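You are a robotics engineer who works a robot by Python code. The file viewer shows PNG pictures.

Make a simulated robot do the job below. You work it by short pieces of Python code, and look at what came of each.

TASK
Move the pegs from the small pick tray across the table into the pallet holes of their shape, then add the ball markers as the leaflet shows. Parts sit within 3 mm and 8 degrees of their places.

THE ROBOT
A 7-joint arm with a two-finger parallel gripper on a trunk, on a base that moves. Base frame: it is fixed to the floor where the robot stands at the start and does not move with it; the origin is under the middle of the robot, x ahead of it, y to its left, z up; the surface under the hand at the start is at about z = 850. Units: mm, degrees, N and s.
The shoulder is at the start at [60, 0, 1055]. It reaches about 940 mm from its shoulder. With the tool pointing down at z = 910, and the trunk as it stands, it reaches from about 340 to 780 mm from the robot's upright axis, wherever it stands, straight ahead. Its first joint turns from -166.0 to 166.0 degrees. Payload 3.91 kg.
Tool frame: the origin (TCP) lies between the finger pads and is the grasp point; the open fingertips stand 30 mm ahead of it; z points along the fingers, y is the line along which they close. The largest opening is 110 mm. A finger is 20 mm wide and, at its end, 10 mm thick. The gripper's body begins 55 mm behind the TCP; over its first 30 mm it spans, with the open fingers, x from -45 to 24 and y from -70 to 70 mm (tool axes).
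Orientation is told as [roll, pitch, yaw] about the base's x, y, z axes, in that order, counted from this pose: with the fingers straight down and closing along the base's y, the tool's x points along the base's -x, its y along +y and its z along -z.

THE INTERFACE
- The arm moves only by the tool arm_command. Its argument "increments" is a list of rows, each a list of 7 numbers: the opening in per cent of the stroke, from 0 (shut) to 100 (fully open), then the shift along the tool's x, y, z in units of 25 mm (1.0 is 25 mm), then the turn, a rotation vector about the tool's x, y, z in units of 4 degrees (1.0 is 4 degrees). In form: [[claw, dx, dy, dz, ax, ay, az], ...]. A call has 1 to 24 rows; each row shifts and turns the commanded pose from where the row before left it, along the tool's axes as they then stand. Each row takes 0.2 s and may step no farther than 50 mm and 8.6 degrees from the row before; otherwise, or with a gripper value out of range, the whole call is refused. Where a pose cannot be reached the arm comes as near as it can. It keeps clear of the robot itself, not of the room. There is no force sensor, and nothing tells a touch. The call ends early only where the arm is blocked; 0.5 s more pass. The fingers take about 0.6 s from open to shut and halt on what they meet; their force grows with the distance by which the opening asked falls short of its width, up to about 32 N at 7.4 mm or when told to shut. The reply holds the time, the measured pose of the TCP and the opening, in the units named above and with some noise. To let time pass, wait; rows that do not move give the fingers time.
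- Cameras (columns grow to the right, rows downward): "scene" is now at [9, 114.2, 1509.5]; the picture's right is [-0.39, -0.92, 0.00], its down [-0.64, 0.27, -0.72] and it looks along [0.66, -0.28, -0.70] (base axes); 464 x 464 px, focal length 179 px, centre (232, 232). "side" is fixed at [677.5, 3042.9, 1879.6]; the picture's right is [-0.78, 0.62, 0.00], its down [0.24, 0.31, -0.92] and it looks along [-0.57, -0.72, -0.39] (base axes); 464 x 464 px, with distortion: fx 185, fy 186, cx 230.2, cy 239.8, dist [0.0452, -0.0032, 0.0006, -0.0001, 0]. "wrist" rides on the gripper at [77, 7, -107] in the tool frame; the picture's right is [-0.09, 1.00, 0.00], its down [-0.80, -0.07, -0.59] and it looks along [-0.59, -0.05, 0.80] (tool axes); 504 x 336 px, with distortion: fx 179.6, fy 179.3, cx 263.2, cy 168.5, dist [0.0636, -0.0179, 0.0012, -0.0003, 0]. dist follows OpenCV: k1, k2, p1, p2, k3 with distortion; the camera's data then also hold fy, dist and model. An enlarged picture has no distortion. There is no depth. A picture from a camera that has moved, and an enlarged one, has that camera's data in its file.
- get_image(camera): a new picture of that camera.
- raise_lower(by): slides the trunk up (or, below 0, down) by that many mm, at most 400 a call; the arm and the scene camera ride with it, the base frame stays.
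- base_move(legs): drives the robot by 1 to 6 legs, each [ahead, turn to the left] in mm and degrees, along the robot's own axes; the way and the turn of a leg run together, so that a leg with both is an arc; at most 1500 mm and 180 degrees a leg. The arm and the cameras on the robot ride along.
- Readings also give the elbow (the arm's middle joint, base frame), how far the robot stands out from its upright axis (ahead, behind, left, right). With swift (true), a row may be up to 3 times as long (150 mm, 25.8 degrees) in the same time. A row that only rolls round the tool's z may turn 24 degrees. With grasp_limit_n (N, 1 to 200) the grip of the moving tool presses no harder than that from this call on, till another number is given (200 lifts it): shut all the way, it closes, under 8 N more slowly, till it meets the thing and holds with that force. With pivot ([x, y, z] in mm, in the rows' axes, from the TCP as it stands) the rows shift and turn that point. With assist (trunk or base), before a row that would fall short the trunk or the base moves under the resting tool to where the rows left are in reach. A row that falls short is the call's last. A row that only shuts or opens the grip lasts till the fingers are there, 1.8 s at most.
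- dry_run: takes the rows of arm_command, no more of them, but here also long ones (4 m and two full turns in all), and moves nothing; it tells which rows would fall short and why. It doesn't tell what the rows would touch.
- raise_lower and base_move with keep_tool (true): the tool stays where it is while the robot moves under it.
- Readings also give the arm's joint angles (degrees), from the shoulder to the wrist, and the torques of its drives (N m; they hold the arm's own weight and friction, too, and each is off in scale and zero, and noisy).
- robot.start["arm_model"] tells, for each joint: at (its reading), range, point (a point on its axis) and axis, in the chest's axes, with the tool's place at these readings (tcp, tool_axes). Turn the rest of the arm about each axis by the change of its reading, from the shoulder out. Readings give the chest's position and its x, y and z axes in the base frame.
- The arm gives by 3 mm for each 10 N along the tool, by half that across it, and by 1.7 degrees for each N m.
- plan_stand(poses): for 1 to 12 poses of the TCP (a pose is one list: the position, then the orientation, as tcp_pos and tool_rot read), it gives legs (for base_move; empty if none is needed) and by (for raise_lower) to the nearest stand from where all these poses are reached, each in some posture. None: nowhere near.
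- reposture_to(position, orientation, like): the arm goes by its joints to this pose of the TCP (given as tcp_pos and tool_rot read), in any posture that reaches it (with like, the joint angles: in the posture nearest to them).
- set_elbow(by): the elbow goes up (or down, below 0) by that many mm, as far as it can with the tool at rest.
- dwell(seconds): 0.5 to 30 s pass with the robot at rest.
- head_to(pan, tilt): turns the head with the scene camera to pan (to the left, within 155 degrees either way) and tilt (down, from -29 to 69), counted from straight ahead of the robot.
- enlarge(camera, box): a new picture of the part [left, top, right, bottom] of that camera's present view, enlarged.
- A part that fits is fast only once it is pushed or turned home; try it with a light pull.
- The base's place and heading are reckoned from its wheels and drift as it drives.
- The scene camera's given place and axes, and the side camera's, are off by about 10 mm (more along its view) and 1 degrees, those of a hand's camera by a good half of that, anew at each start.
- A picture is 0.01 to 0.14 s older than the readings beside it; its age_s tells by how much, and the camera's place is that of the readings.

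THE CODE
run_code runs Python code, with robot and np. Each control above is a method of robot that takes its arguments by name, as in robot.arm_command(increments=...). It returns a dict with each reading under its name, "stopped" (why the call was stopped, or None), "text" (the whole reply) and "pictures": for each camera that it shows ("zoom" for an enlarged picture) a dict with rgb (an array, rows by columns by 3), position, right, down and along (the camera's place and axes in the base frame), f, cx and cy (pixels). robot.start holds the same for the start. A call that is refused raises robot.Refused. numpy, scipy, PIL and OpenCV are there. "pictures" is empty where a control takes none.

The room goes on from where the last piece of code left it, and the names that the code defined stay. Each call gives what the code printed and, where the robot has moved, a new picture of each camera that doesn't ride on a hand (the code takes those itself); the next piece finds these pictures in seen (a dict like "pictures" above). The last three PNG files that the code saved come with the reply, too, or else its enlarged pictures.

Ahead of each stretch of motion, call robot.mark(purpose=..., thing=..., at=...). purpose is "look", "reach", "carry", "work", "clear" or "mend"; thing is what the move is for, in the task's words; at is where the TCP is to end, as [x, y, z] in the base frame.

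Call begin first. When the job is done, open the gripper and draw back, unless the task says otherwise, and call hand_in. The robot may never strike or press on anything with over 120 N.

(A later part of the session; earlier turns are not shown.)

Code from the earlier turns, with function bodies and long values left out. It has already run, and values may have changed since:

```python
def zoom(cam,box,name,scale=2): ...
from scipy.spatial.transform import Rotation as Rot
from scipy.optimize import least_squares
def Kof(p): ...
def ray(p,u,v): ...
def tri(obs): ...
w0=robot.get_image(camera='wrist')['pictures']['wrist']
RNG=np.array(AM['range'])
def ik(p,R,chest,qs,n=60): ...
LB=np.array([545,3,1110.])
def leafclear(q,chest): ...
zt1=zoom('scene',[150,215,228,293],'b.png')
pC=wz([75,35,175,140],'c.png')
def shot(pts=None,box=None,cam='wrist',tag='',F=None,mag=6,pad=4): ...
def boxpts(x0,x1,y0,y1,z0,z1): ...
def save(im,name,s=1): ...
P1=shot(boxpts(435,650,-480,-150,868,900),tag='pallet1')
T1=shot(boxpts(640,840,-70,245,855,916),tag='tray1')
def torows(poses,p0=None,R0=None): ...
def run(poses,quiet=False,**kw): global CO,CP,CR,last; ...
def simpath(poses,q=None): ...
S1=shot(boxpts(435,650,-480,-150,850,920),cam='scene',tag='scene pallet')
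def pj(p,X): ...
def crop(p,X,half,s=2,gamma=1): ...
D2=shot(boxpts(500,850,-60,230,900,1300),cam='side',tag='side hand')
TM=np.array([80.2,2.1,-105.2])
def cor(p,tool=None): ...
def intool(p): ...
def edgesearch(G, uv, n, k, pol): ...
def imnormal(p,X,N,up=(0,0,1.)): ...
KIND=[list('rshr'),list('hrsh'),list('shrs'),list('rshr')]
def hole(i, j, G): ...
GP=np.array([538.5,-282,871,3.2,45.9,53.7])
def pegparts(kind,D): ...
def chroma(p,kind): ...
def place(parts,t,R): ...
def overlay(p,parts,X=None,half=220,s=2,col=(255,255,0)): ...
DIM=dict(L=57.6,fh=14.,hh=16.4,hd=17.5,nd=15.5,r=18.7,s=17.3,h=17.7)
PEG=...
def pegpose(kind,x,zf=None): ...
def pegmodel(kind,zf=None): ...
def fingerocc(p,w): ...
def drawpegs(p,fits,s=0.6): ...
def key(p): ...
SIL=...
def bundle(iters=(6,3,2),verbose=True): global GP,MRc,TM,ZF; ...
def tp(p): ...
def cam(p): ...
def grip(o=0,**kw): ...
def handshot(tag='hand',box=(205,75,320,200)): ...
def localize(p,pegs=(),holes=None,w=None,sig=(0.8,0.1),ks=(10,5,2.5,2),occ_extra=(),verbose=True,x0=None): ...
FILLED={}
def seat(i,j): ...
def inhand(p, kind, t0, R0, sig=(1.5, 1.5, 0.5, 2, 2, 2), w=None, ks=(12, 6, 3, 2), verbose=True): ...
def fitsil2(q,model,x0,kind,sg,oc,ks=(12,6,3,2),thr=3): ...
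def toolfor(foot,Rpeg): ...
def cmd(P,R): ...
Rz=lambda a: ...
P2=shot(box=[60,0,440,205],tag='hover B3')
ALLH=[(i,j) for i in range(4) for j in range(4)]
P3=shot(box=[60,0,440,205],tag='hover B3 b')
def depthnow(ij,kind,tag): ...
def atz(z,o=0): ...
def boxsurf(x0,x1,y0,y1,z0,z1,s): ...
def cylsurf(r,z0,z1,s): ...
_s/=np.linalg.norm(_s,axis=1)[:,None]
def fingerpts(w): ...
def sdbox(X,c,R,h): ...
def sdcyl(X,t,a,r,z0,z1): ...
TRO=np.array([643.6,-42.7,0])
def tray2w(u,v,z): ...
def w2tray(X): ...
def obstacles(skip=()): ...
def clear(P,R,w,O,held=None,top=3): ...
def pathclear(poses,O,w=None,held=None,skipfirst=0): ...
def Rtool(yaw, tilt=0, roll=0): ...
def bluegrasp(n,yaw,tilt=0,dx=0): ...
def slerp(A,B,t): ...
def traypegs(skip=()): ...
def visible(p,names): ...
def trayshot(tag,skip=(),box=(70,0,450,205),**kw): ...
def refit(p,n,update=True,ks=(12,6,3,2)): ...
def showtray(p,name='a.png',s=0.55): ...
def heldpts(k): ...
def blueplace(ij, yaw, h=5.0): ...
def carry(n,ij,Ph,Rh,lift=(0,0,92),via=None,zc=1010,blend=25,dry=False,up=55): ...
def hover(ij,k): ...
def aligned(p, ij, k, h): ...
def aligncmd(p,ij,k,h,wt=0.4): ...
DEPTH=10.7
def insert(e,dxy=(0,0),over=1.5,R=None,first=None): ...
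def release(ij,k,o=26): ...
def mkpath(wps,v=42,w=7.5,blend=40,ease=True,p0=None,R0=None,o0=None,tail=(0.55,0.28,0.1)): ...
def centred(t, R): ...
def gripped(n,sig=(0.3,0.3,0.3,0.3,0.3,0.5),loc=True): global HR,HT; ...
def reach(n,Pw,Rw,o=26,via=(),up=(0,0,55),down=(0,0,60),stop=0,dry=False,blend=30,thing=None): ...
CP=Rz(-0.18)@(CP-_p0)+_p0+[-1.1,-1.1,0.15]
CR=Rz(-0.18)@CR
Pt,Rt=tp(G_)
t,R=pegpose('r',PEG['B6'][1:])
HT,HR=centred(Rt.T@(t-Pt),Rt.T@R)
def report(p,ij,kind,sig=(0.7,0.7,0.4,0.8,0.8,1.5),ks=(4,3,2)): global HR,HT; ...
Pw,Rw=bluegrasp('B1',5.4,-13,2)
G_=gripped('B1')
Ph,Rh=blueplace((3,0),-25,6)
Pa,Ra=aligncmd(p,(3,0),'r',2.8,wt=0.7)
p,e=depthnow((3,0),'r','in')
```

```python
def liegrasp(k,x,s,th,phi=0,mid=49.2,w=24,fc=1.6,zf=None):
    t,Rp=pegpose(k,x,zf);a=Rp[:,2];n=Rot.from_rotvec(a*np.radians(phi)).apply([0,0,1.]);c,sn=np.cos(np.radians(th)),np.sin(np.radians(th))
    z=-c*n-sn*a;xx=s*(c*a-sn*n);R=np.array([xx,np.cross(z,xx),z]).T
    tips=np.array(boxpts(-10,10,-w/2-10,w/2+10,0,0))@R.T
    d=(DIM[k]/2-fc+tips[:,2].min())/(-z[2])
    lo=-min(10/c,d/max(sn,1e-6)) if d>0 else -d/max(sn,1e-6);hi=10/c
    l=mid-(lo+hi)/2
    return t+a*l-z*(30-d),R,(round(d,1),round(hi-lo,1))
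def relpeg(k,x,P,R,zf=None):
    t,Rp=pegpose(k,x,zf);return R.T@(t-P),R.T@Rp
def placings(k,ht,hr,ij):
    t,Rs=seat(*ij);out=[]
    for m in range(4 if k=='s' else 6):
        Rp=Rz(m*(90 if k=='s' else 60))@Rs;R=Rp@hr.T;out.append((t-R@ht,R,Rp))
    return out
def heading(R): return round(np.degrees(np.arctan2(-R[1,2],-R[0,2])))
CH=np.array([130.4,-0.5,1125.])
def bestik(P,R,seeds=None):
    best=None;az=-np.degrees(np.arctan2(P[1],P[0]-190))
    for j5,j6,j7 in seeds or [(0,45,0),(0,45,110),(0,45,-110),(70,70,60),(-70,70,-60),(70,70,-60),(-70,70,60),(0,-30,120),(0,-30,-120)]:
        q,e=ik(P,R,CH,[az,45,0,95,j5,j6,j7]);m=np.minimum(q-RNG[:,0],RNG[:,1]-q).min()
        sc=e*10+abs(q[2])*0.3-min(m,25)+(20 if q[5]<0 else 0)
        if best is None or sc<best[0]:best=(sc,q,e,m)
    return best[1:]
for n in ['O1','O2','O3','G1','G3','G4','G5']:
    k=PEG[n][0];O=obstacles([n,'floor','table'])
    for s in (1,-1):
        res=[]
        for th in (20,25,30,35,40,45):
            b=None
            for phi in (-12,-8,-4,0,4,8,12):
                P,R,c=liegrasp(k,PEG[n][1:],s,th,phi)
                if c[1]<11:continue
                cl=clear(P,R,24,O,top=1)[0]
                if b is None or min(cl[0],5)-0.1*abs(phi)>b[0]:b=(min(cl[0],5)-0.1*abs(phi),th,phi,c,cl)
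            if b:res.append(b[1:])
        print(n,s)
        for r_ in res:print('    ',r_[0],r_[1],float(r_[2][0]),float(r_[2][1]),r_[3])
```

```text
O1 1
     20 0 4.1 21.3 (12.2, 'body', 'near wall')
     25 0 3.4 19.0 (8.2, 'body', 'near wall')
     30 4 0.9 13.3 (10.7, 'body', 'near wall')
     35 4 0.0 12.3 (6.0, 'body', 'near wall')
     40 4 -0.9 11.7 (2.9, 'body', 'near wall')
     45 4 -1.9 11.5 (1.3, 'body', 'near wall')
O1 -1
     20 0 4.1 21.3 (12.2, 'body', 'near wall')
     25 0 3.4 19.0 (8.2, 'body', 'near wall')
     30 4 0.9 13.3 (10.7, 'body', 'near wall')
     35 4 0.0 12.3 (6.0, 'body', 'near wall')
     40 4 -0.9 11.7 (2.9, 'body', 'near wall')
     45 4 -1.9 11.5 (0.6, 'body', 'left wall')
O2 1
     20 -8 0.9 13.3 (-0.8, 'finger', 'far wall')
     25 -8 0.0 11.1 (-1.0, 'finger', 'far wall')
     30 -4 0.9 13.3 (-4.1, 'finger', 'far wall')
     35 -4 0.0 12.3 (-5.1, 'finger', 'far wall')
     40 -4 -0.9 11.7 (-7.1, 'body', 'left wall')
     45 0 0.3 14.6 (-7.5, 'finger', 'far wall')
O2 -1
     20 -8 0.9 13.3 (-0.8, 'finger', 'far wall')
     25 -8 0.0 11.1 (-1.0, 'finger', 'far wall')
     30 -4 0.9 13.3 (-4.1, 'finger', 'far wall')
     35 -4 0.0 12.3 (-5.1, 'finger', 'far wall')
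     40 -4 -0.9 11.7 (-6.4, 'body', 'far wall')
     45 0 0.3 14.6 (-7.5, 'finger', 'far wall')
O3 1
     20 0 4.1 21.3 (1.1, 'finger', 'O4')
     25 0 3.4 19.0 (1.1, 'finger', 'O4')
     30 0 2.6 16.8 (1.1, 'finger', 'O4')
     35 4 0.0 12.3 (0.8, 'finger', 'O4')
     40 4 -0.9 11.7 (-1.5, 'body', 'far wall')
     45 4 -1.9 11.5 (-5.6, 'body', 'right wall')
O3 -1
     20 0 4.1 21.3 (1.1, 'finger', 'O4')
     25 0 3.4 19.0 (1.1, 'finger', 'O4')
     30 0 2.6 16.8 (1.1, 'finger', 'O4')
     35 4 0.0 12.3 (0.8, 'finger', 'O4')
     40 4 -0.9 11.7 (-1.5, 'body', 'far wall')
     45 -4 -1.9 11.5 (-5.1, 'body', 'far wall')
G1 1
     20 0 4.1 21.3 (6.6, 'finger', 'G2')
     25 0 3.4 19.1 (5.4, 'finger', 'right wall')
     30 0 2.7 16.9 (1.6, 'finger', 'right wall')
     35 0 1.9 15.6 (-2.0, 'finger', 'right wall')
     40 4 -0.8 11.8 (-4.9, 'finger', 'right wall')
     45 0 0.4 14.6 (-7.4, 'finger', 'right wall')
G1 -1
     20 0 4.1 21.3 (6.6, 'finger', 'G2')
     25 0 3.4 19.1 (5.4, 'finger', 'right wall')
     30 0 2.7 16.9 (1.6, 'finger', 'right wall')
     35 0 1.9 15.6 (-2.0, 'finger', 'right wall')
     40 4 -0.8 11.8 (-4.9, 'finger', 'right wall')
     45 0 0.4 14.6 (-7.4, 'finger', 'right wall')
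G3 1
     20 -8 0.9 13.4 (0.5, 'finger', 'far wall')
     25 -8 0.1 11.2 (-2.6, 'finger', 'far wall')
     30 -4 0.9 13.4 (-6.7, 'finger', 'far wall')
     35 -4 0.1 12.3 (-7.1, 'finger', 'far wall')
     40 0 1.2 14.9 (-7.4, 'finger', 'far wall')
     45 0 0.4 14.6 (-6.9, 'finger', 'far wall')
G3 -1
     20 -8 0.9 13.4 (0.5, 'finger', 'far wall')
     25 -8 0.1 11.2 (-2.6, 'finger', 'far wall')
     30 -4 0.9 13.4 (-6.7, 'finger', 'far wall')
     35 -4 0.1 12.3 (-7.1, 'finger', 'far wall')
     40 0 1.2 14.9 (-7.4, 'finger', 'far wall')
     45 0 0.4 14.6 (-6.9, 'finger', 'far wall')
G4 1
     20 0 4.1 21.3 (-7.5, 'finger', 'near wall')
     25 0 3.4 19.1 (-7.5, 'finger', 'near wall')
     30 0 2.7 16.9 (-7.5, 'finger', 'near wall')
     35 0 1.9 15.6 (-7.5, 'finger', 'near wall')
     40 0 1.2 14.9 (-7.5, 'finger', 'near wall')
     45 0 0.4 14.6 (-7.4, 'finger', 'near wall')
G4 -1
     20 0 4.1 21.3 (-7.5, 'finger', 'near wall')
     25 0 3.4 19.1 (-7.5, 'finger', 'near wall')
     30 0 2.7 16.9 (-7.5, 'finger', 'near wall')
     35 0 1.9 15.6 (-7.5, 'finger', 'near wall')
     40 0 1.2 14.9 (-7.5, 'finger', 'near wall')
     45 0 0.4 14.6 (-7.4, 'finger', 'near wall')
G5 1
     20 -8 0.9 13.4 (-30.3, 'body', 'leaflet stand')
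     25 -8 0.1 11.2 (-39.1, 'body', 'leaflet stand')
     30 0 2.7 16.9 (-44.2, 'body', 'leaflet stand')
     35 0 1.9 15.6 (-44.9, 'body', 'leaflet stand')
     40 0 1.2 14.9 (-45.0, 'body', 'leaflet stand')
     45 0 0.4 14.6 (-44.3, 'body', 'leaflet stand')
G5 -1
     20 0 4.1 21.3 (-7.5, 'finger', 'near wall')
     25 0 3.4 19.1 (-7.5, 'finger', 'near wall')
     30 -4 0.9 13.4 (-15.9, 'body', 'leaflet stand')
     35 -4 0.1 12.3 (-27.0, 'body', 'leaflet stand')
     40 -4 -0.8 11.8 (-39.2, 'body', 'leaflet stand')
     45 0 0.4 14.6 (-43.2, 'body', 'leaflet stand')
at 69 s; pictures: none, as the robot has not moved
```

```python
SQ=[(i,j) for i,j in ALLH if KIND[i][j]=='s'];HX=[(i,j) for i,j in ALLH if KIND[i][j]=='h']
for s,th in((1,30),(1,38),(-1,30)):
    P,R,c=liegrasp('s',PEG['O1'][1:],s,th);ht,hr=relpeg('s',PEG['O1'][1:],P,R)
    q,e,m=bestik(P,R);print('s',s,'th',th,'pick',q.round(0),round(e,1),leafclear(q,CH).round(0))
    O=obstacles()
    for ij in SQ:
        for Pp,Rp,_ in placings('s',ht,hr,ij):
            cl=clear(Pp,Rp,25,O,top=1)[0]
            if cl[0]<-3:continue
            q,e,m=bestik(Pp,Rp)
            if e<1:print('   ',ij,heading(Rp),cl,q.round(0),round(m),leafclear(q,CH).round(0))
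```

```text
s 1 th 30 pick [-23.  49.   3.  98. -46.  48. 135.] 0.0 [162.  43.  96. 183.]
    (0, 1) 3 (21.1, 'finger', (0, 0)) [ 20.  69.  -2.  62. -21. 105. -20.] 10 [103. 124. 263. 263.]
    (0, 1) 93 (6.9, 'finger', (0, 0)) [ 11.  46.   4. 123. -96.  61. -12.] 24 [176.   9.  44. 164.]
    (0, 1) -177 (4.4, 'finger', (1, 1)) [ 54.  44.   2. 135. 124.  58.   0.] 12 [252. 232. 210. 244.]
    (0, 1) -87 (-2.4, 'body', (0, 3)) [49. 64.  4. 74. 31. 93. 27.] 22 [222. 282. 303. 326.]
    (1, 2) 3 (17.7, 'finger', (0, 3)) [ 26.  67.  -3.  67. -25. 100. -24.] 15 [134. 158. 291. 298.]
    (1, 2) 93 (6.9, 'finger', (1, 1)) [  20.   45.    3.  129. -108.   60.   -8.] 18 [194.  61.  66. 210.]
    (1, 2) -177 (4.4, 'finger', (2, 2)) [ 61.  45.  -2. 130. 111.  59.   6.] 17 [253. 297. 264. 302.]
    (1, 2) -87 (11.4, 'finger', (0, 3)) [55. 66.  3. 69. 27. 98. 24.] 17 [232. 310. 346. 374.]
    (2, 0) -87 (-2.4, 'body', (2, 2)) [53. 54.  3. 99. 29. 82. 17.] 33 [243. 301. 234. 266.]
    (2, 3) 93 (6.9, 'finger', (2, 2)) [  27.   44.   -1.  132. -119.   58.   -3.] 15 [209. 117. 115. 264.]
    (2, 3) -177 (4.4, 'finger', (3, 3)) [ 69.  46.  -3. 124.  99.  60.  12.] 23 [253. 361. 320. 362.]
    (3, 1) 93 (6.9, 'finger', (3, 0)) [  18.   44.    5.  146. -112.   66.    9.] 1 [195.  25.  20. 165.]
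    (3, 1) -177 (21.1, 'finger', (3, 0)) [ 69.  44.  -7. 144. 105.  66.  -7.] 3 [253. 293. 221. 273.]
    (3, 1) -87 (-2.4, 'body', (3, 3)) [60. 56.  2. 94. 23. 87. 15.] 28 [249. 342. 286. 323.]
s 1 th 38 pick [-27.  52.   1.  97. -50.  53. 140.] 0.0 [154.  32.  97. 191.]
    (0, 1) 3 (20.6, 'finger', (0, 0)) [ 22.  64.  -1.  69. -20.  96. -19.] 19 [127. 143. 258. 254.]
    (0, 1) 93 (10.7, 'finger', (0, 0)) [ 15.  43.   5. 124. -94.  54. -18.] 23 [195.  26.  46. 181.]
    (0, 1) -177 (6.9, 'finger', (1, 1)) [ 50.  40.   1. 134. 123.  48.   6.] 13 [253. 230. 209. 244.]
    (0, 1) -87 (5.2, 'body', (0, 3)) [47. 59.  1. 79. 30. 86. 26.] 29 [223. 278. 296. 306.]
    (1, 2) 3 (18.8, 'finger', (0, 3)) [ 28.  62.  -1.  73. -24.  92. -22.] 23 [156. 178. 288. 292.]
    (1, 2) 93 (10.7, 'finger', (1, 1)) [  24.   41.    5.  129. -106.   52.  -14.] 18 [213.  78.  79. 228.]
    (1, 2) -177 (6.9, 'finger', (2, 2)) [ 57.  41.  -4. 130. 109.  51.  12.] 17 [253. 294. 264. 300.]
    (1, 2) -87 (13.9, 'finger', (2, 2)) [53. 61.  1. 75. 26. 90. 23.] 25 [234. 308. 339. 355.]
    (2, 0) 3 (4.4, 'body', (0, 0)) [ 21.  52.  -1.  97. -19.  81. -13.] 34 [169. 132. 174. 179.]
    (2, 0) -87 (5.2, 'body', (2, 2)) [ 51.  50.   2. 103.  28.  74.  17.] 41 [246. 294. 227. 247.]
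    (2, 3) 3 (4.4, 'body', (0, 3)) [ 34.  61.  -2.  75. -28.  88. -26.] 27 [179. 211. 327. 339.]
    (2, 3) 93 (10.7, 'finger', (2, 2)) [  31.   41.    1.  131. -118.   48.   -9.] 16 [227. 134. 132. 282.]
    (2, 3) -177 (6.9, 'finger', (3, 3)) [ 65.  43.  -5. 124.  97.  53.  18.] 23 [253. 355. 320. 359.]
    (2, 3) -87 (7.4, 'body', 'rack') [60. 65.  2. 68. 21. 96. 21.] 19 [241. 335. 388. 408.]
    (3, 1) 3 (4.4, 'body', (1, 1)) [ 28.  51.  -1. 100. -25.  77. -16.] 38 [191. 170. 214. 230.]
    (3, 1) 93 (10.7, 'finger', (3, 0)) [  22.   38.    5.  147. -113.   57.    4.] 0 [220.  46.  41. 184.]
    (3, 1) -177 (20.6, 'finger', (3, 0)) [ 65.  39.  -8. 144. 107.  57.  -2.] 3 [253. 291. 220. 267.]
    (3, 1) -87 (5.2, 'body', (3, 3)) [59. 51.  1. 99. 22. 79. 15.] 36 [251. 337. 280. 305.]
s -1 th 30 pick [-25.  49.   1.  98. -44.  47. -47.] 0.0 [164.  42.  96. 156.]
    (0, 1) 3 (21.1, 'finger', (0, 0)) [ 17.  69.  -8.  62. -17. 104. 157.] 11 [ 93. 113. 263. 358.]
    (0, 1) 93 (6.9, 'finger', (0, 0)) [-43.  76. -63. 123.   0.   8.  97.] 24 [ 41. -47.  44. 151.]
    (0, 1) -177 (4.4, 'finger', (1, 1)) [  38.   45.  -15.  135.  124.   68. -172.] 0 [233. 228. 210. 235.]
    (1, 2) 3 (17.7, 'finger', (0, 3)) [ 24.  67.  -7.  67. -22.  99. 154.] 16 [127. 151. 291. 374.]
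    (1, 2) 93 (6.9, 'finger', (1, 1)) [  21.   45.    4.  129. -108.   61.  172.] 0 [194.  62.  66. 164.]
    (2, 0) 3 (9.0, 'body', (0, 0)) [ -6.  65. -39.  92.   5.  85. 142.] 30 [ 79.  57. 178. 265.]
    (2, 0) -87 (10.2, 'body', 'pallet') [  68.   57.   22.   99.   16.   77. -151.] 21 [252. 333. 234. 350.]
    (2, 3) 3 (9.0, 'body', (0, 3)) [ 31.  66.  -6.  70. -28.  95. 152.] 20 [157. 188. 330. 400.]
    (2, 3) 93 (6.9, 'finger', (2, 2)) [  38.   45.   11.  132. -120.   65.  172.] 0 [226. 120. 115. 198.]
    (2, 3) -177 (4.4, 'finger', (3, 3)) [123.  76.  63. 124.  -2.   5. -93.] 23 [253. 363. 320. 353.]
    (2, 3) -87 (12.0, 'body', 'rack') [  63.   70.    8.   61.   19.  104. -155.] 11 [241. 344. 395. 510.]
    (3, 1) 3 (9.0, 'body', (1, 1)) [ 12.  58. -22.  96. -13.  80. 152.] 20 [132. 124. 216. 287.]
    (3, 1) 93 (6.9, 'finger', (3, 0)) [-48.  81. -63. 146. 164.  14. -62.] 0 [21. -1. 20. 85.]
    (3, 1) -177 (21.1, 'finger', (3, 0)) [ 134.   78.   62.  144. -164.    7.   61.] 0 [253. 293. 221. 264.]
at 69 s; pictures: none, as the robot has not moved
```

```python
F0=dict(FILLED)
for ij in ALLH:FILLED[ij]=KIND[ij[0]][ij[1]]
for th in (20,26,35):
    P,R,c=liegrasp('h',PEG['G1'][1:],1,th,mid=50.5);ht,hr=relpeg('h',PEG['G1'][1:],P,R)
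    q,e,m=bestik(P,R);print('th',th,'pick',q.round(0),round(e,1),leafclear(q,CH).round(0))
    for ij in HX:
        O=obstacles([ij])
        for Pp,Rp,_ in placings('h',ht,hr,ij):
            cl=clear(Pp,Rp,25,O,top=1)[0]
            if cl[0]<1:continue
            q,e,m=bestik(Pp,Rp)
            if e<1 and m>4:print('   ',ij,heading(Rp),cl,q.round(0),round(m),leafclear(q,CH).round(0))
FILLED.clear();FILLED.update(F0)
```

```text
th 20 pick [   4.   45.   -5.  104.   38.   40. -130.] 0.0 [178.  70. 111. 198.]
    (0, 2) 33 (10.2, 'finger', (0, 1)) [ 13.  68.  -7.  71. -42.  94. -34.] 21 [ 81.  92. 270. 271.]
    (3, 2) -147 (10.2, 'finger', (3, 3)) [ 74.  53.  -4. 113.  67.  78.  12.] 34 [253. 405. 311. 370.]
th 26 pick [   8.   46.   -3.  103.   42.   44. -136.] 0.0 [174.  78. 123. 208.]
    (0, 2) -87 (6.0, 'finger', (0, 3)) [ 53.  73.   5.  57.  30. 105.  30.] 10 [218. 287. 357. 388.]
    (0, 2) 33 (10.2, 'finger', (0, 1)) [ 15.  65.  -6.  74. -41.  89. -33.] 26 [ 99. 105. 263. 270.]
    (3, 2) -147 (10.2, 'finger', (3, 3)) [ 72.  50.  -5. 115.  67.  73.  13.] 32 [253. 399. 310. 362.]
    (3, 2) -87 (6.0, 'finger', (3, 3)) [63. 63.  2. 80. 21. 98. 17.] 17 [247. 352. 342. 385.]
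th 35 pick [  13.   49.   -1.  102.   47.   51. -142.] 0.0 [167.  90. 143. 223.]
    (0, 2) 93 (2.7, 'body', (0, 0)) [  20.   45.    4.  121. -100.   54.  -18.] 26 [195.  67.  87. 226.]
    (0, 2) -87 (10.1, 'finger', (0, 3)) [51. 67.  3. 64. 28. 96. 29.] 19 [222. 287. 350. 366.]
    (0, 2) 33 (10.3, 'finger', (0, 1)) [ 17.  60.  -4.  79. -38.  82. -34.] 33 [126. 126. 252. 270.]
    (1, 0) -87 (2.7, 'body', (1, 2)) [48. 54.  3. 95. 31. 80. 21.] 35 [235. 281. 236. 255.]
    (1, 3) 93 (2.7, 'body', (1, 1)) [  28.   43.    2.  125. -111.   51.  -14.] 22 [213. 119. 126. 274.]
    (1, 3) -87 (4.1, 'body', 'rack') [ 57.  70.   3.  57.  24. 102.  26.] 13 [231. 313. 394. 416.]
    (2, 1) 93 (10.1, 'finger', (2, 0)) [  19.   41.    6.  139. -106.   59.   -2.] 8 [208.  22.  17. 168.]
    (2, 1) -87 (2.7, 'body', (2, 3)) [55. 55.  2. 92. 25. 84. 18.] 31 [244. 320. 283. 308.]
    (3, 2) -147 (10.3, 'finger', (3, 3)) [ 69.  46.  -7. 117.  66.  66.  16.] 30 [253. 387. 307. 349.]
    (3, 2) -87 (10.1, 'finger', (3, 3)) [61. 58.  1. 85. 20. 89. 16.] 26 [249. 353. 336. 365.]
at 69 s; pictures: none, as the robot has not moved
```

```python
def pairs(n,ijs,ths,phis,mids,w=23,fc=1.5,minlen=12,heads=None):
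    k=PEG[n][0];O1_=obstacles([n,'floor','table']);res={}
    for th in ths:
        for phi in phis:
            for mid in mids:
                P,R,c=liegrasp(k,PEG[n][1:],1,th,phi,mid,w,fc)
                if c[1]<minlen:continue
                c1=clear(P,R,w,O1_,top=1)[0];ht,hr=relpeg(k,PEG[n][1:],P,R)
                if c1[0]<0:continue
                for ij in ijs:
                    O=obstacles([ij,n])
                    for m,(Pp,Rp,_) in enumerate(placings(k,ht,hr,ij)):
                        if heads and min(abs((heading(Rp)-h+180)%360-180) for h in heads)>20:continue
                        c2=clear(Pp,Rp,24,O,top=1)[0];sc=min(c1[0],c2[0],8)+0.1*c[1]
                        if sc>res.get((ij,m),(-9,))[0]:res[ij,m]=(sc,th,phi,mid,float(c[1]),c1,c2,heading(Rp),Pp,Rp)
    for (ij,m),v in res.items():
        q,e,mg=bestik(v[8],v[9])
        if e<1 and v[0]>1:print(n,ij,m,v[1:8],q.round(0))
pairs('O1',[(2,0),(2,3),(3,1)],(33,35,38,41),(0,2,4),(50,52),heads=(3,-87))
pairs('O3',[(1,2),(0,1)],(27,30,33),(0,2),(50,),w=22,heads=(3,-87))
pairs('O2',[(0,1),(1,2)],(22,25,28),(-4,-6,-8),(29,),w=21,minlen=11,heads=(3,-87))
D3=shot(np.array(boxpts(-110,110,-110,110,-250,60))@CR.T+CP,cam='side');save(D3,'a.png',5)
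S3=shot(boxpts(435,650,-480,-150,850,1000),cam='scene');save(S3,'b.png',1.6)
```

```text
O1 (2, 0) 0 (38, 4, 50, 12.2, (3.4, 'body', 'near wall'), (4.8, 'body', (0, 0)), 7) [ 19.  52.  -1.  98. -21.  79. -14.]
O1 (2, 0) 3 (38, 4, 50, 12.2, (3.4, 'body', 'near wall'), (5.0, 'body', (2, 2)), -83) [ 50.  50.   2. 101.  26.  76.  17.]
O1 (2, 3) 0 (38, 4, 50, 12.2, (3.4, 'body', 'near wall'), (4.8, 'body', (0, 3)), 7) [ 33.  60.  -2.  77. -30.  86. -28.]
O1 (2, 3) 3 (35, 4, 52, 12.5, (5.5, 'body', 'near wall'), (5.1, 'body', 'rack'), -83) [ 59.  67.   2.  63.  19. 101.  20.]
O1 (3, 1) 0 (38, 4, 50, 12.2, (3.4, 'body', 'near wall'), (4.8, 'body', (1, 1)), 7) [ 26.  50.  -2. 102. -27.  76. -17.]
O1 (3, 1) 3 (38, 4, 50, 12.2, (3.4, 'body', 'near wall'), (5.0, 'body', (3, 3)), -83) [57. 52.  1. 97. 20. 80. 14.]
O3 (1, 2) 0 (27, 0, 50, 18.2, (2.2, 'finger', 'O4'), (18.1, 'finger', (0, 3)), 3) [ 25.  69.  -5.  65. -25. 102. -25.]
O3 (1, 2) 3 (27, 0, 50, 18.2, (2.2, 'finger', 'O4'), (10.5, 'body', 'rack'), -87) [ 56.  68.   5.  67.  26. 101.  26.]
O3 (0, 1) 0 (27, 0, 50, 18.2, (2.2, 'finger', 'O4'), (21.8, 'finger', (0, 0)), 3) [ 20.  71.  -3.  60. -21. 108. -21.]
O3 (0, 1) 3 (33, 0, 50, 16.2, (0.5, 'body', 'far wall'), (0.6, 'body', (0, 3)), -87) [49. 62.  3. 76. 30. 90. 27.]
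O2 (0, 1) 0 (22, -6, 29, 15.2, (3.5, 'finger', 'far wall'), (3.9, 'finger', 'pallet'), -3) [ 12.  81. -26.  49.  -2. 115. -30.]
O2 (1, 2) 0 (22, -6, 29, 15.2, (3.5, 'finger', 'far wall'), (3.9, 'finger', 'pallet'), -3) [ 29.  76.   0.  55. -26. 112. -21.]
at 69 s; pictures: b.png
```

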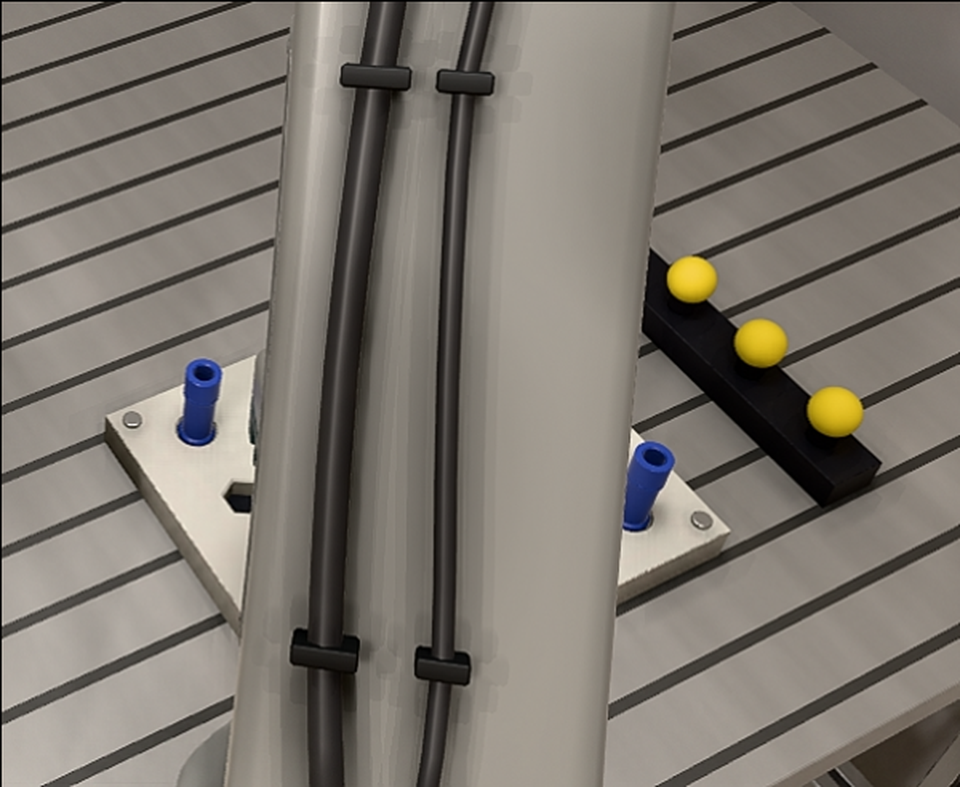

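```python
wt=intool(w0)
for u,v in [(217,495),(232,521),(890,492),(880,500),(281,421),(810,400)]:
    r_=ray(wt,u/2,v/2);print('body',TM+r_*(24-TM[0])/r_[0])
def fitball(pics,c0,r0=12.5,fixr=None):
    x=np.r_[c0,r0]
    def pts(q,x):
        d=x[:3]-q['position'];D=np.linalg.norm(d);d/=D;e1=np.cross(d,[0,0.1,1]);e1/=np.linalg.norm(e1);e2=np.cross(d,e1);t=np.linspace(0,2*np.pi,72,endpoint=False)
        N=np.outer(np.cos(t),e1)+np.outer(np.sin(t),e2);return x[:3]-d*x[3]**2/D+N*x[3]*np.sqrt(1-(x[3]/D)**2),N,d
    for k in (25,12,5,2):
        dat=[]
        for q in pics:
            X,N,d=pts(q,x);uv,n=imnormal(q,X,N,d);dd,s=edgesearch(chroma(q,'y'),uv,n,k,-1);dat.append((q,n,uv+n*dd[:,None],s>4))
        f=lambda y:np.concatenate([((pj(q,pts(q,y)[0])-tg)*n).sum(1)[ok] for q,n,tg,ok in dat]+[[(y[3]-(fixr or r0))*(100 if fixr else 0.1)]])
        x=least_squares(f,x,loss='soft_l1',f_scale=0.7).x
    return x,np.median(abs(f(x))),[int(d[3].sum()) for d in dat]
chroma(P1,'y');chroma(P2,'y');chroma(P3,'y')
BALLS=[]
for a,b in [((322,152),(35,380)),((420,319),(220,502)),((504,464),(373,600)),((578,591),(499,681))]:
    c0,_=tri([(cor(pC,tp(P1)),a[0]/2,a[1]/2),(cam(P2),b[0]/.6,b[1]/.6)])
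    x,m,ns=fitball([cam(P1),cam(P2)],c0);print(c0,x,m,ns);BALLS.append(x[:3])
save(crop(D2,BALLS[2],70,7),'a.png');save(crop(S1,BALLS[0]-[0,0,10],60,8),'b.png')
save(zoom('scene',[110,318,150,358],'c.png'),'c.png',2)
```

```text
body [ 24.   -56.01 -71.47]
body [ 24.   -49.99 -76.28]
body [ 24.    52.5  -75.31]
body [ 24.    50.26 -76.51]
body [ 24.   -54.31 -55.15]
body [ 24.    52.6  -56.68]
[ 470.13 -489.39  890.54] [ 470.21 -488.42  891.52   12.49] 0.28820632361099163 [72, 47]
[ 519.68 -484.94  892.36] [ 519.96 -485.73  891.12   12.51] 0.26981192891478045 [72, 72]
[ 569.44 -482.56  891.52] [ 569.65 -482.92  890.87   12.54] 0.30051914168355587 [72, 72]
[ 620.76 -482.41  888.06] [ 619.88 -480.48  890.21   12.61] 0.3550206558818202 [72, 70]
at 69 s; pictures: a.png, b.png, c.png
```

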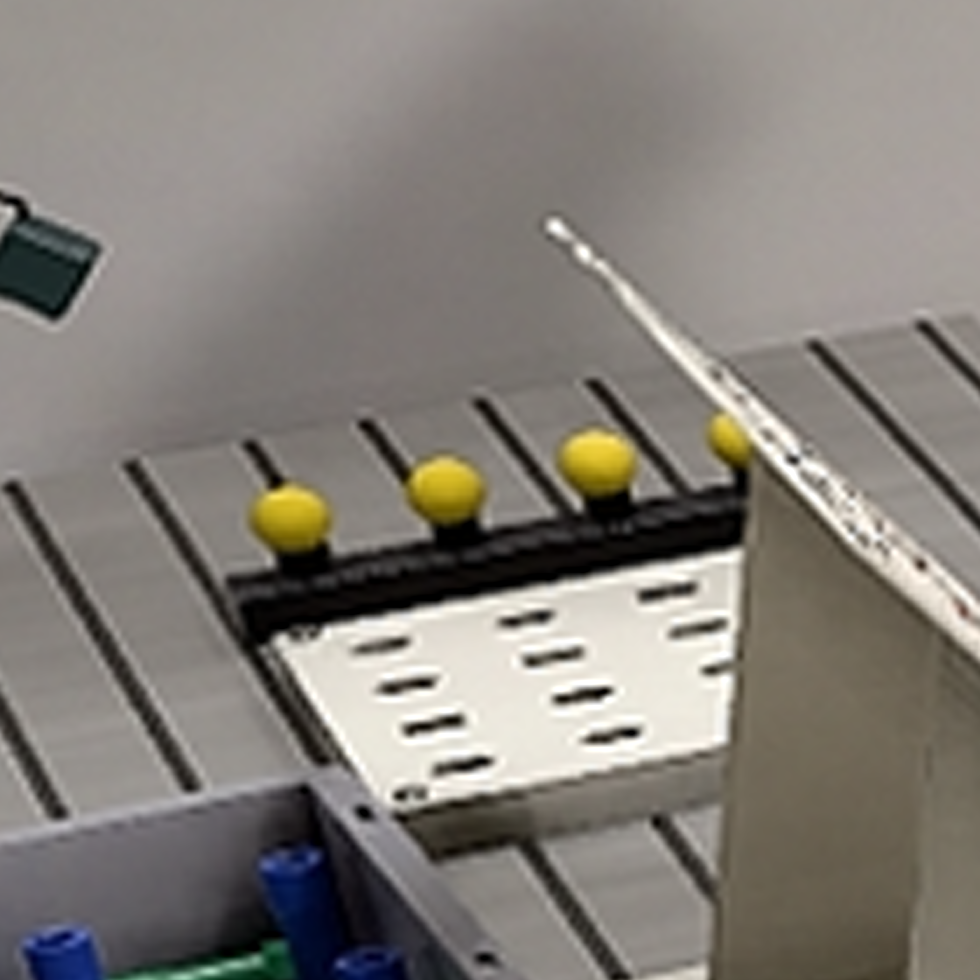

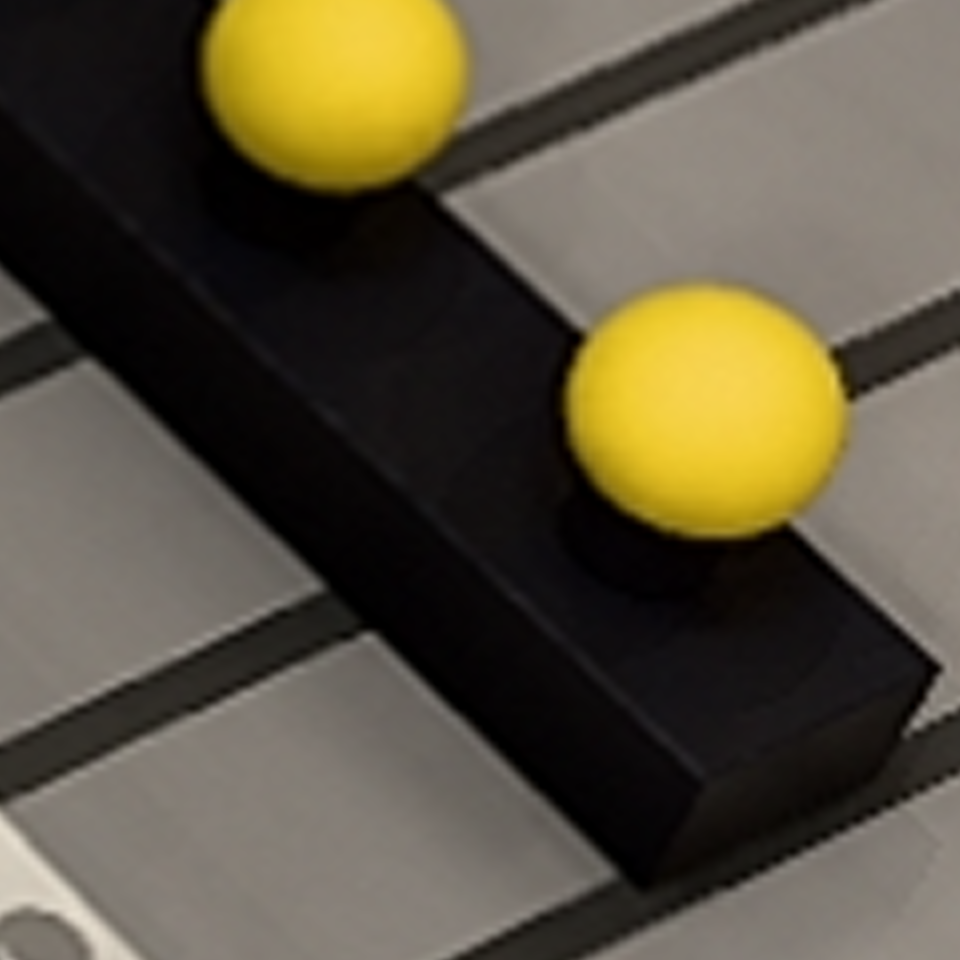

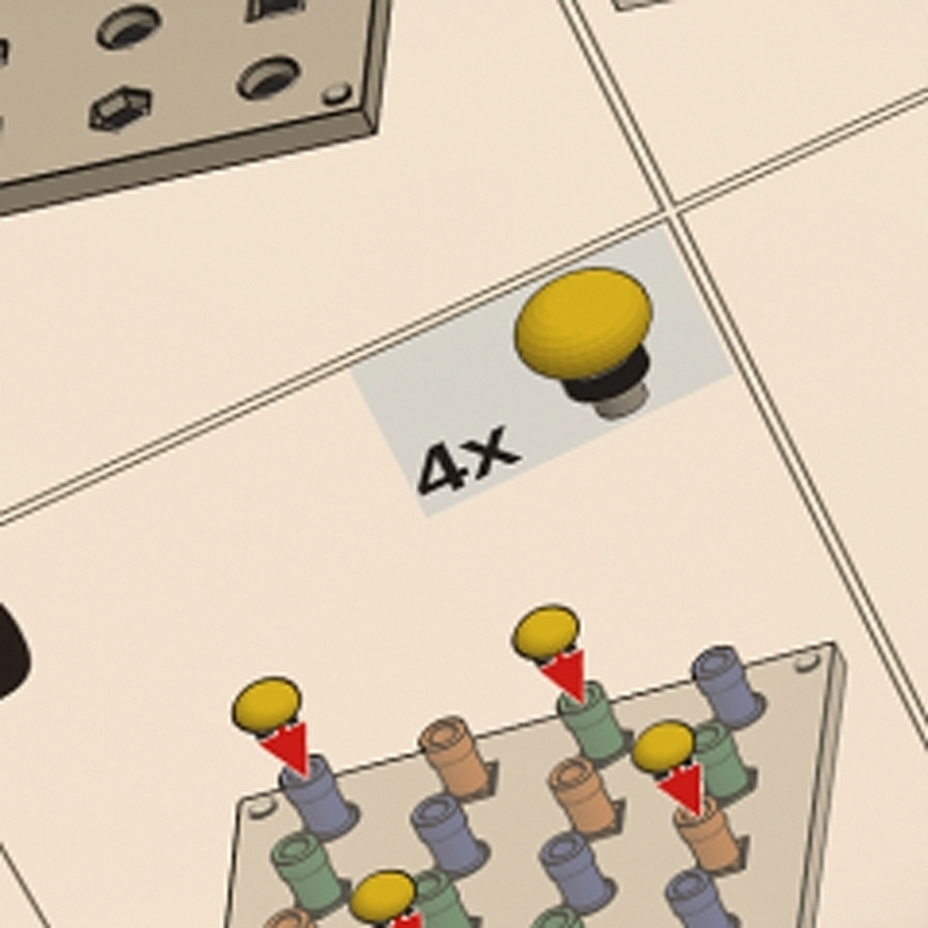

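```python
BODY=np.vstack([boxsurf(-24,24,-58,58,-100,-55,6),boxsurf(-45,-24,-30,30,-102,-58,6),cylsurf(37,-170,-100,9),_s*52+[0,0,-205],boxsurf(72,104,-14,20,-142,-105,8),boxsurf(30,75,-8,12,-134,-121,8)])
_obs0=obstacles
def obstacles(skip=()):
    O=_obs0(skip)
    if 'rack' in O:O['rack']=lambda X:sdbox(X,np.array([545,-484.4,880]),Rz(3.1),np.array([101,14,24.5]))
    return O
pairs('O1',[(2,0),(2,3),(3,1)],(30,33,35,38),(0,2),(49.2,51),heads=(3,-87))
pairs('O3',[(1,2),(2,3)],(27,30,33),(0,2),(50,),w=22,heads=(3,-87))
pairs('O2',[(0,1),(1,2)],(25,28,30),(-4,-6),(28,29),w=21,minlen=11,heads=(3,-87))
def dry(poses,p0=None,R0=None,every=1):
    ps=poses[every-1::every]
    if ps[-1] is not poses[-1]:ps=ps+[poses[-1]]
    r=robot.dry_run(increments=torows(ps,p0,R0));print('dry:',r['text'])
```

```text
O1 (2, 0) 0 (38, 2, 51, 13.7, (6.2, 'body', 'left wall'), (6.0, 'body', (0, 0)), 5) [ 20.  52.  -1.  98. -20.  80. -14.]
O1 (2, 0) 3 (38, 2, 51, 13.7, (6.2, 'body', 'left wall'), (6.5, 'body', (2, 2)), -85) [ 51.  50.   2. 102.  27.  76.  17.]
O1 (2, 3) 0 (38, 2, 51, 13.7, (6.2, 'body', 'left wall'), (6.0, 'body', (0, 3)), 5) [ 33.  61.  -2.  76. -29.  87. -27.]
O1 (2, 3) 3 (30, 2, 49.2, 15.3, (10.8, 'body', 'near wall'), (8.4, 'body', 'rack'), -85) [ 60.  70.   3.  60.  21. 106.  22.]
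O1 (3, 1) 0 (38, 2, 51, 13.7, (6.2, 'body', 'left wall'), (6.0, 'body', (1, 1)), 5) [ 27.  50.  -2. 101. -26.  77. -17.]
O1 (3, 1) 3 (38, 2, 51, 13.7, (6.2, 'body', 'left wall'), (6.5, 'body', (3, 3)), -85) [58. 52.  1. 98. 21. 80. 15.]
O3 (1, 2) 0 (27, 0, 50, 18.2, (2.2, 'finger', 'O4'), (18.1, 'finger', (0, 3)), 3) [ 25.  69.  -5.  65. -25. 102. -25.]
O3 (1, 2) 3 (27, 0, 50, 18.2, (2.2, 'finger', 'O4'), (11.4, 'finger', (0, 3)), -87) [ 56.  68.   5.  67.  26. 101.  26.]
O3 (2, 3) 3 (27, 0, 50, 18.2, (2.2, 'finger', 'O4'), (6.0, 'body', 'rack'), -87) [ 61.  72.   3.  59.  23. 108.  23.]
O2 (0, 1) 0 (25, -6, 29, 13.7, (3.4, 'finger', 'far wall'), (3.3, 'finger', 'pallet'), -3) [ 23.  77.   1.  52. -21. 113. -17.]
O2 (1, 2) 0 (25, -6, 29, 13.7, (3.4, 'finger', 'far wall'), (3.3, 'finger', 'pallet'), -3) [ 27.  74.  -3.  58. -23. 108. -22.]
O2 (1, 2) 3 (25, -6, 29, 13.7, (3.4, 'finger', 'far wall'), (3.3, 'finger', 'pallet'), -93) [60. 70.  8. 68. 28. 97. 28.]
at 69 s; pictures: none, as the robot has not moved
```

```python
GA=dict(s=1,th=32,phi=0,mid=49.2,w=25,fc=1.5)
Pw,Rw,c=liegrasp('s',PEG['O1'][1:],**GA);print(c,clear(Pw,Rw,25,obstacles(['O1','floor','table'])))
ht,hr=relpeg('s',PEG['O1'][1:],Pw,Rw);Pp,Rp,_=placings('s',ht,hr,(2,3))[3];print(clear(Pp,Rp,25,obstacles()))
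path=reach('O1',Pw,Rw,o=23,via=[([665,-110,1005],0.55)],down=(0,0,95),stop=30,dry=True)
dry(path)
robot.mark(purpose='reach',thing='orange peg',at=list(map(float,Pw)))
run(path)
T=trayshot('hover O1');refit(T,'O1');showtray(T)
```

```text
(np.float64(2.5), np.float64(16.4)) [(6.5, 'body', 'near wall'), (11.5, 'body', 'left wall'), (14.7, 'finger', 'O3')]
[(12.0, 'body', 'rack'), (14.3, 'finger', (3, 3)), (23.8, 'finger', 'pallet')]
sim: leaflet clearance [183.  36.  63.  42.] ikerr 0.0 q end [-52.  53. -36.  98.  -5.  41. 104.] limit margin [112.  65. 109.  20. 156.  70.  68.]
path clearance [((4.3, 0), ('finger', (3, 0))), ((17.0, 16), ('finger', 'O1')), ((24.2, 16), ('finger', 'O3')), ((26.7, 7), ('body', 'leaflet')), ((31.5, 16), ('finger', 'floor')), ((32.1, 16), ('body', 'near wall'))]
17
dry: every row is in reach
t 72.8 tcp [701.6, 129.8, 921.3] err [ 1.32 -0.07 -0.65] [-0.24  0.11 -0.03] w 24.9 q [-51.  53. -36.  98.  -6.  41. 105.] chest 1124.6 stop None
seen ['O1', 'O2', 'O3', 'O4', 'G1', 'G2', 'G3', 'G4']
localize [-0.3  -1.29 -0.85 -0.09  0.11 -0.06] n 816 inl 0.63 med 0.79 | tool-cmd [ 0.76 -1.64 -0.4 ] [-0.33  0.16 -0.13]
refit O1 [-0.12  0.15 -0.03] 0.58 0.82
at 73 s; pictures: scene, side, a.png
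```

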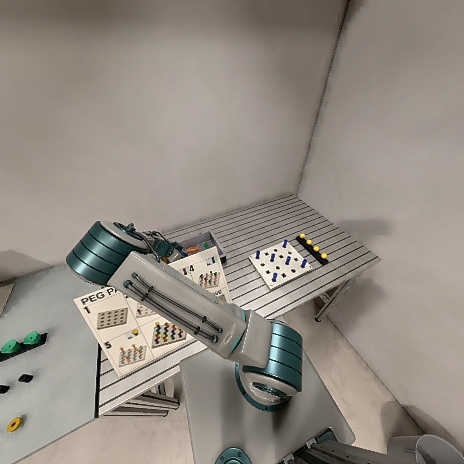

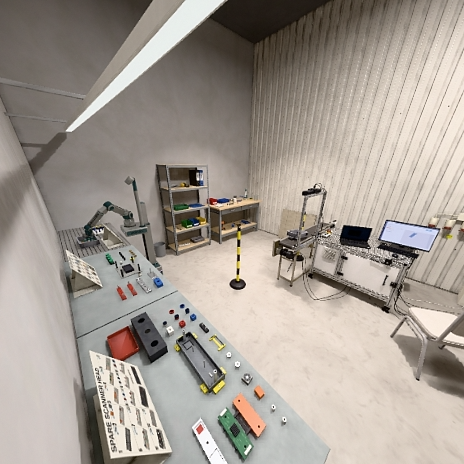

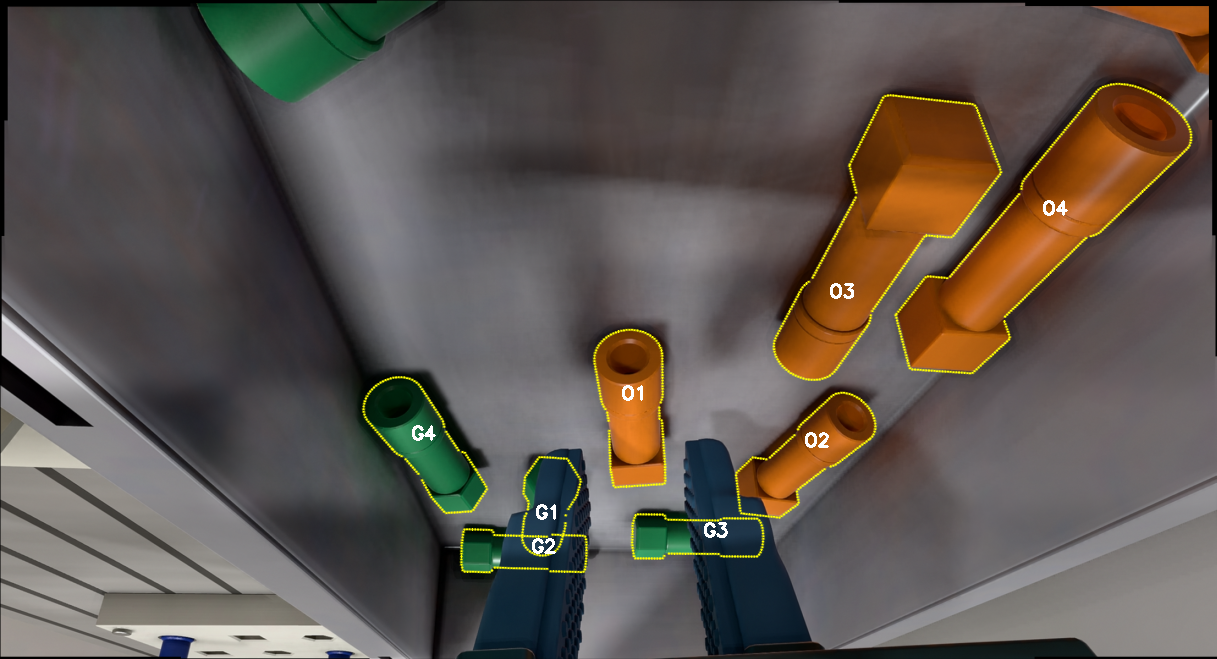

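```python
SIL.append((T,25,['O1','O2','O3','O4','G3','G4']));T_O1=T
bundle(iters=(2.5,))
for n in traypegs():print(n,np.array(PEG[n][1:]))
Pt,Rt=tp(T);print(Pt-CP)
Pw,Rw,c=liegrasp('s',PEG['O1'][1:],**GA)
path=mkpath([(Pw-0.6*(Pt-CP),Rw,23)],v=16);simpath(path)
Dh=shot(boxpts(400,800,0,420,900,1350),cam='side');save(Dh,'a.png',2)
```

```text
mount [  79.88    3.22 -107.27    0.29   -0.32   -0.49] sd [0.37 0.2  0.59 0.05 0.07 0.06]
floor 859.3491565809876 0.6622236566637959 {'L': 57.53, 'fh': 13.52, 'hh': 16.72, 'hd': 17.77, 'nd': 15.58, 'r': 18.71, 's': 17.73, 'h': 17.85}
pallet [ 533.14 -285.27  870.94    3.49   45.87   53.88] sd [0.58 0.51 1.24 0.08 0.13 0.16]
finger [ 0.74  9.55 29.83] [ 0.35 -0.27 -0.65  0.39  0.48 -0.06 -0.35 -0.4 ]
sil med 0.4591145633547572 holes rms 0.23183728433016298
[[ 0.39  0.23 -0.12  0.09 -0.04 -0.07]
 [-0.1   0.89  0.24 -0.01  0.02  0.04]
 [-0.14 -0.36  0.12  0.02 -0.02  0.11]
 [ 0.18  0.06  0.09  0.01  0.04 -0.06]
 [-0.64  0.36  0.48 -0.05  0.02 -0.04]
 [ 0.76  0.24 -0.2   0.   -0.02 -0.01]
 [-0.52 -0.12  0.34 -0.02  0.05  0.05]
 [-0.02 -0.47 -0.93 -0.03  0.06  0.01]]
O1 [717.82  72.5  106.47]
O2 [770.88  54.38  84.17]
O3 [741.93 194.42 -84.56]
O4 [778.76 145.86  94.12]
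O5 [780.02 222.54 179.17]
G1 [689.64  56.92 -89.13]
G2 [655.49 -21.67   2.07]
G3 [732.44   5.96   5.89]
G4 [656.36  42.03 107.06]
G5 [ 678.02  222.17 -143.53]
[ 1.04 -0.82 -0.48]
sim: leaflet clearance [165.  20.  91. 174.] ikerr 0.0 q end [-50.  56. -34.  98.  -5.  39. 106.] limit margin [113.  62. 112.  49. 158.  75.  66.]
at 73 s; pictures: a.png
```

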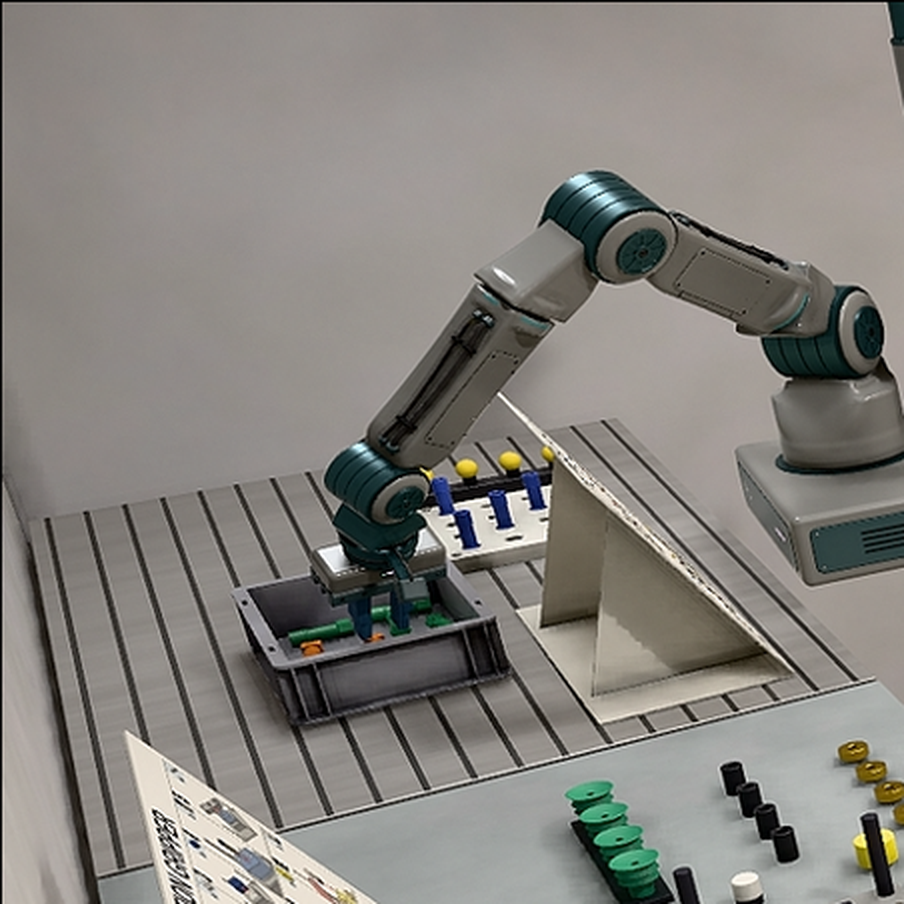

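```python
TRO=TRO+[0.3,0.3,0];ZR=924.2
print('leaflet corner',tri([(cam(T1),760,55),(cor(w0),1008/2,470/2)])[0] if False else tri([(cam(T1),760,55),(zt1,787/2,375/2)]),LB)
run(path);grip(0)
G_=gripped('O1',sig=(0.6,0.6,0.6,1,1,1.5))
```

```text
leaflet corner (array([ 534.25,    7.92, 1117.36]), [2.2700767190825966, 2.270076719082205]) [ 545.    3. 1110.]
t 73.8 tcp [700.6, 130.7, 889.8] err [ 0.48 -0.03 -2.08] [-0.24  0.11  0.02] w 24.9 q [-51.  56. -34.  98.  -5.  39. 106.] chest 1124.6 stop None
t 74.5 tcp [700.5, 131.1, 889.8] err [ 0.38  0.37 -2.08] [-0.1  -0.03 -0.07] w 17.0 q [-51.  56. -34.  98.  -5.  38. 106.] chest 1124.5 stop None
seen ['O2', 'O3', 'G1', 'G2', 'G3', 'G4']
localize [ 0.2  -1.   -0.28  0.1   0.03  0.01] n 244 inl 0.79 med 0.48 | tool-cmd [ 0.14 -0.46 -1.5 ] [-0.05  0.01  0.02]
prior foot [-39.41   0.44  50.82] head [ 1.7   0.46 25.08]
inhand d [-0.21 -0.01 -0.37  0.87  0.25  1.03] 0.79 0.27 foot [-39.49   0.83  51.37] axis [ 84.51  -1.94 -53.43]
at 74 s; pictures: scene, side, a.png
```

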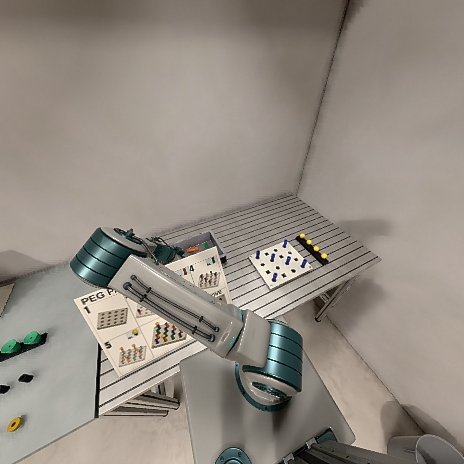

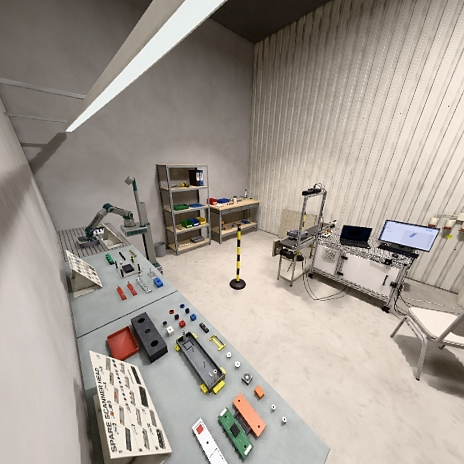

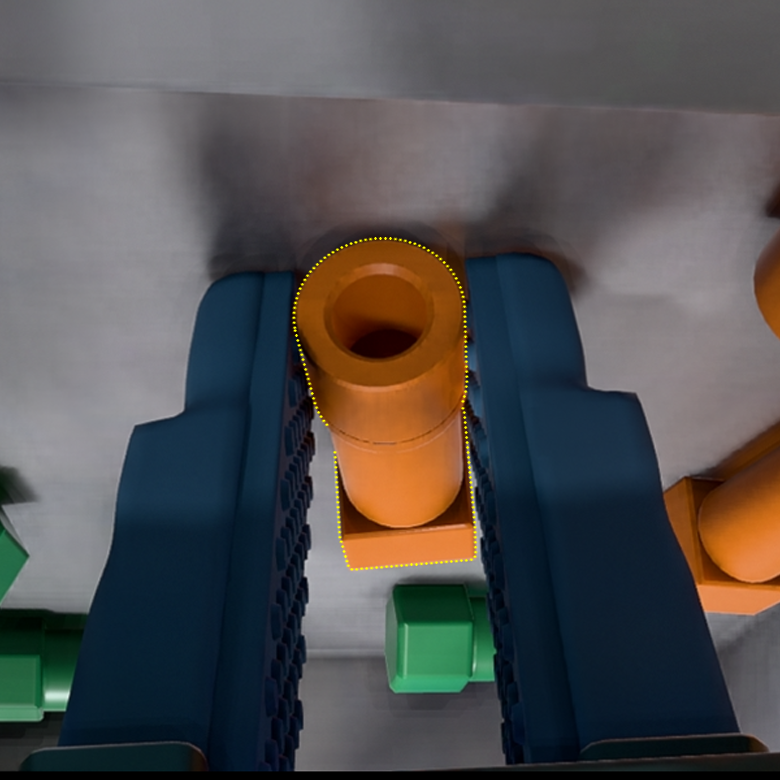

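```python
def tiltplace(k,ij,hd,h=6.0):
    opts=placings(k,HT,HR,ij);Pp,Rp,_=min(opts,key=lambda o:abs((heading(o[1])-hd+180)%360-180))
    print('heading',heading(Rp),'seated clearance',clear(Pp,Rp,25,obstacles([ij]),top=2))
    return Pp+[0,0,DEPTH+h],Rp
Ph,Rh=tiltplace('s',(2,3),-87);print(Ph,np.degrees(Rot.from_matrix(CR.T@Rh).magnitude()))
path=carry('O1',(2,3),Ph,Rh,lift=(0,0,88),via=[([690,-60,1000],0.3),([590,-300,1005],0.75)],up=62,dry=True)
dry(path,every=2)
```

```text
heading -87 seated clearance [(12.6, 'body', 'rack'), (13.9, 'finger', (3, 3))]
[ 516.48 -389.62  937.78] 90.68869711390067
sim: leaflet clearance [178.  31.  83.  96.] ikerr 0.0 q end [ 54.  67.  -9.  64.  30. 106.  18.] limit margin [110.  51. 110.  39. 134.   7.  67.]
path clearance [((8.9, 18), ('peg', 'pallet')), ((18.4, 18), ('finger', (3, 3))), ((20.6, 5), ('peg', 'right wall')), ((28.4, 18), ('peg', (3, 3))), ((29.1, 18), ('peg', 'table')), ((29.6, 15), ('peg', (2, 2)))]
20
dry: every row is in reach
at 74 s; pictures: scene, side
```

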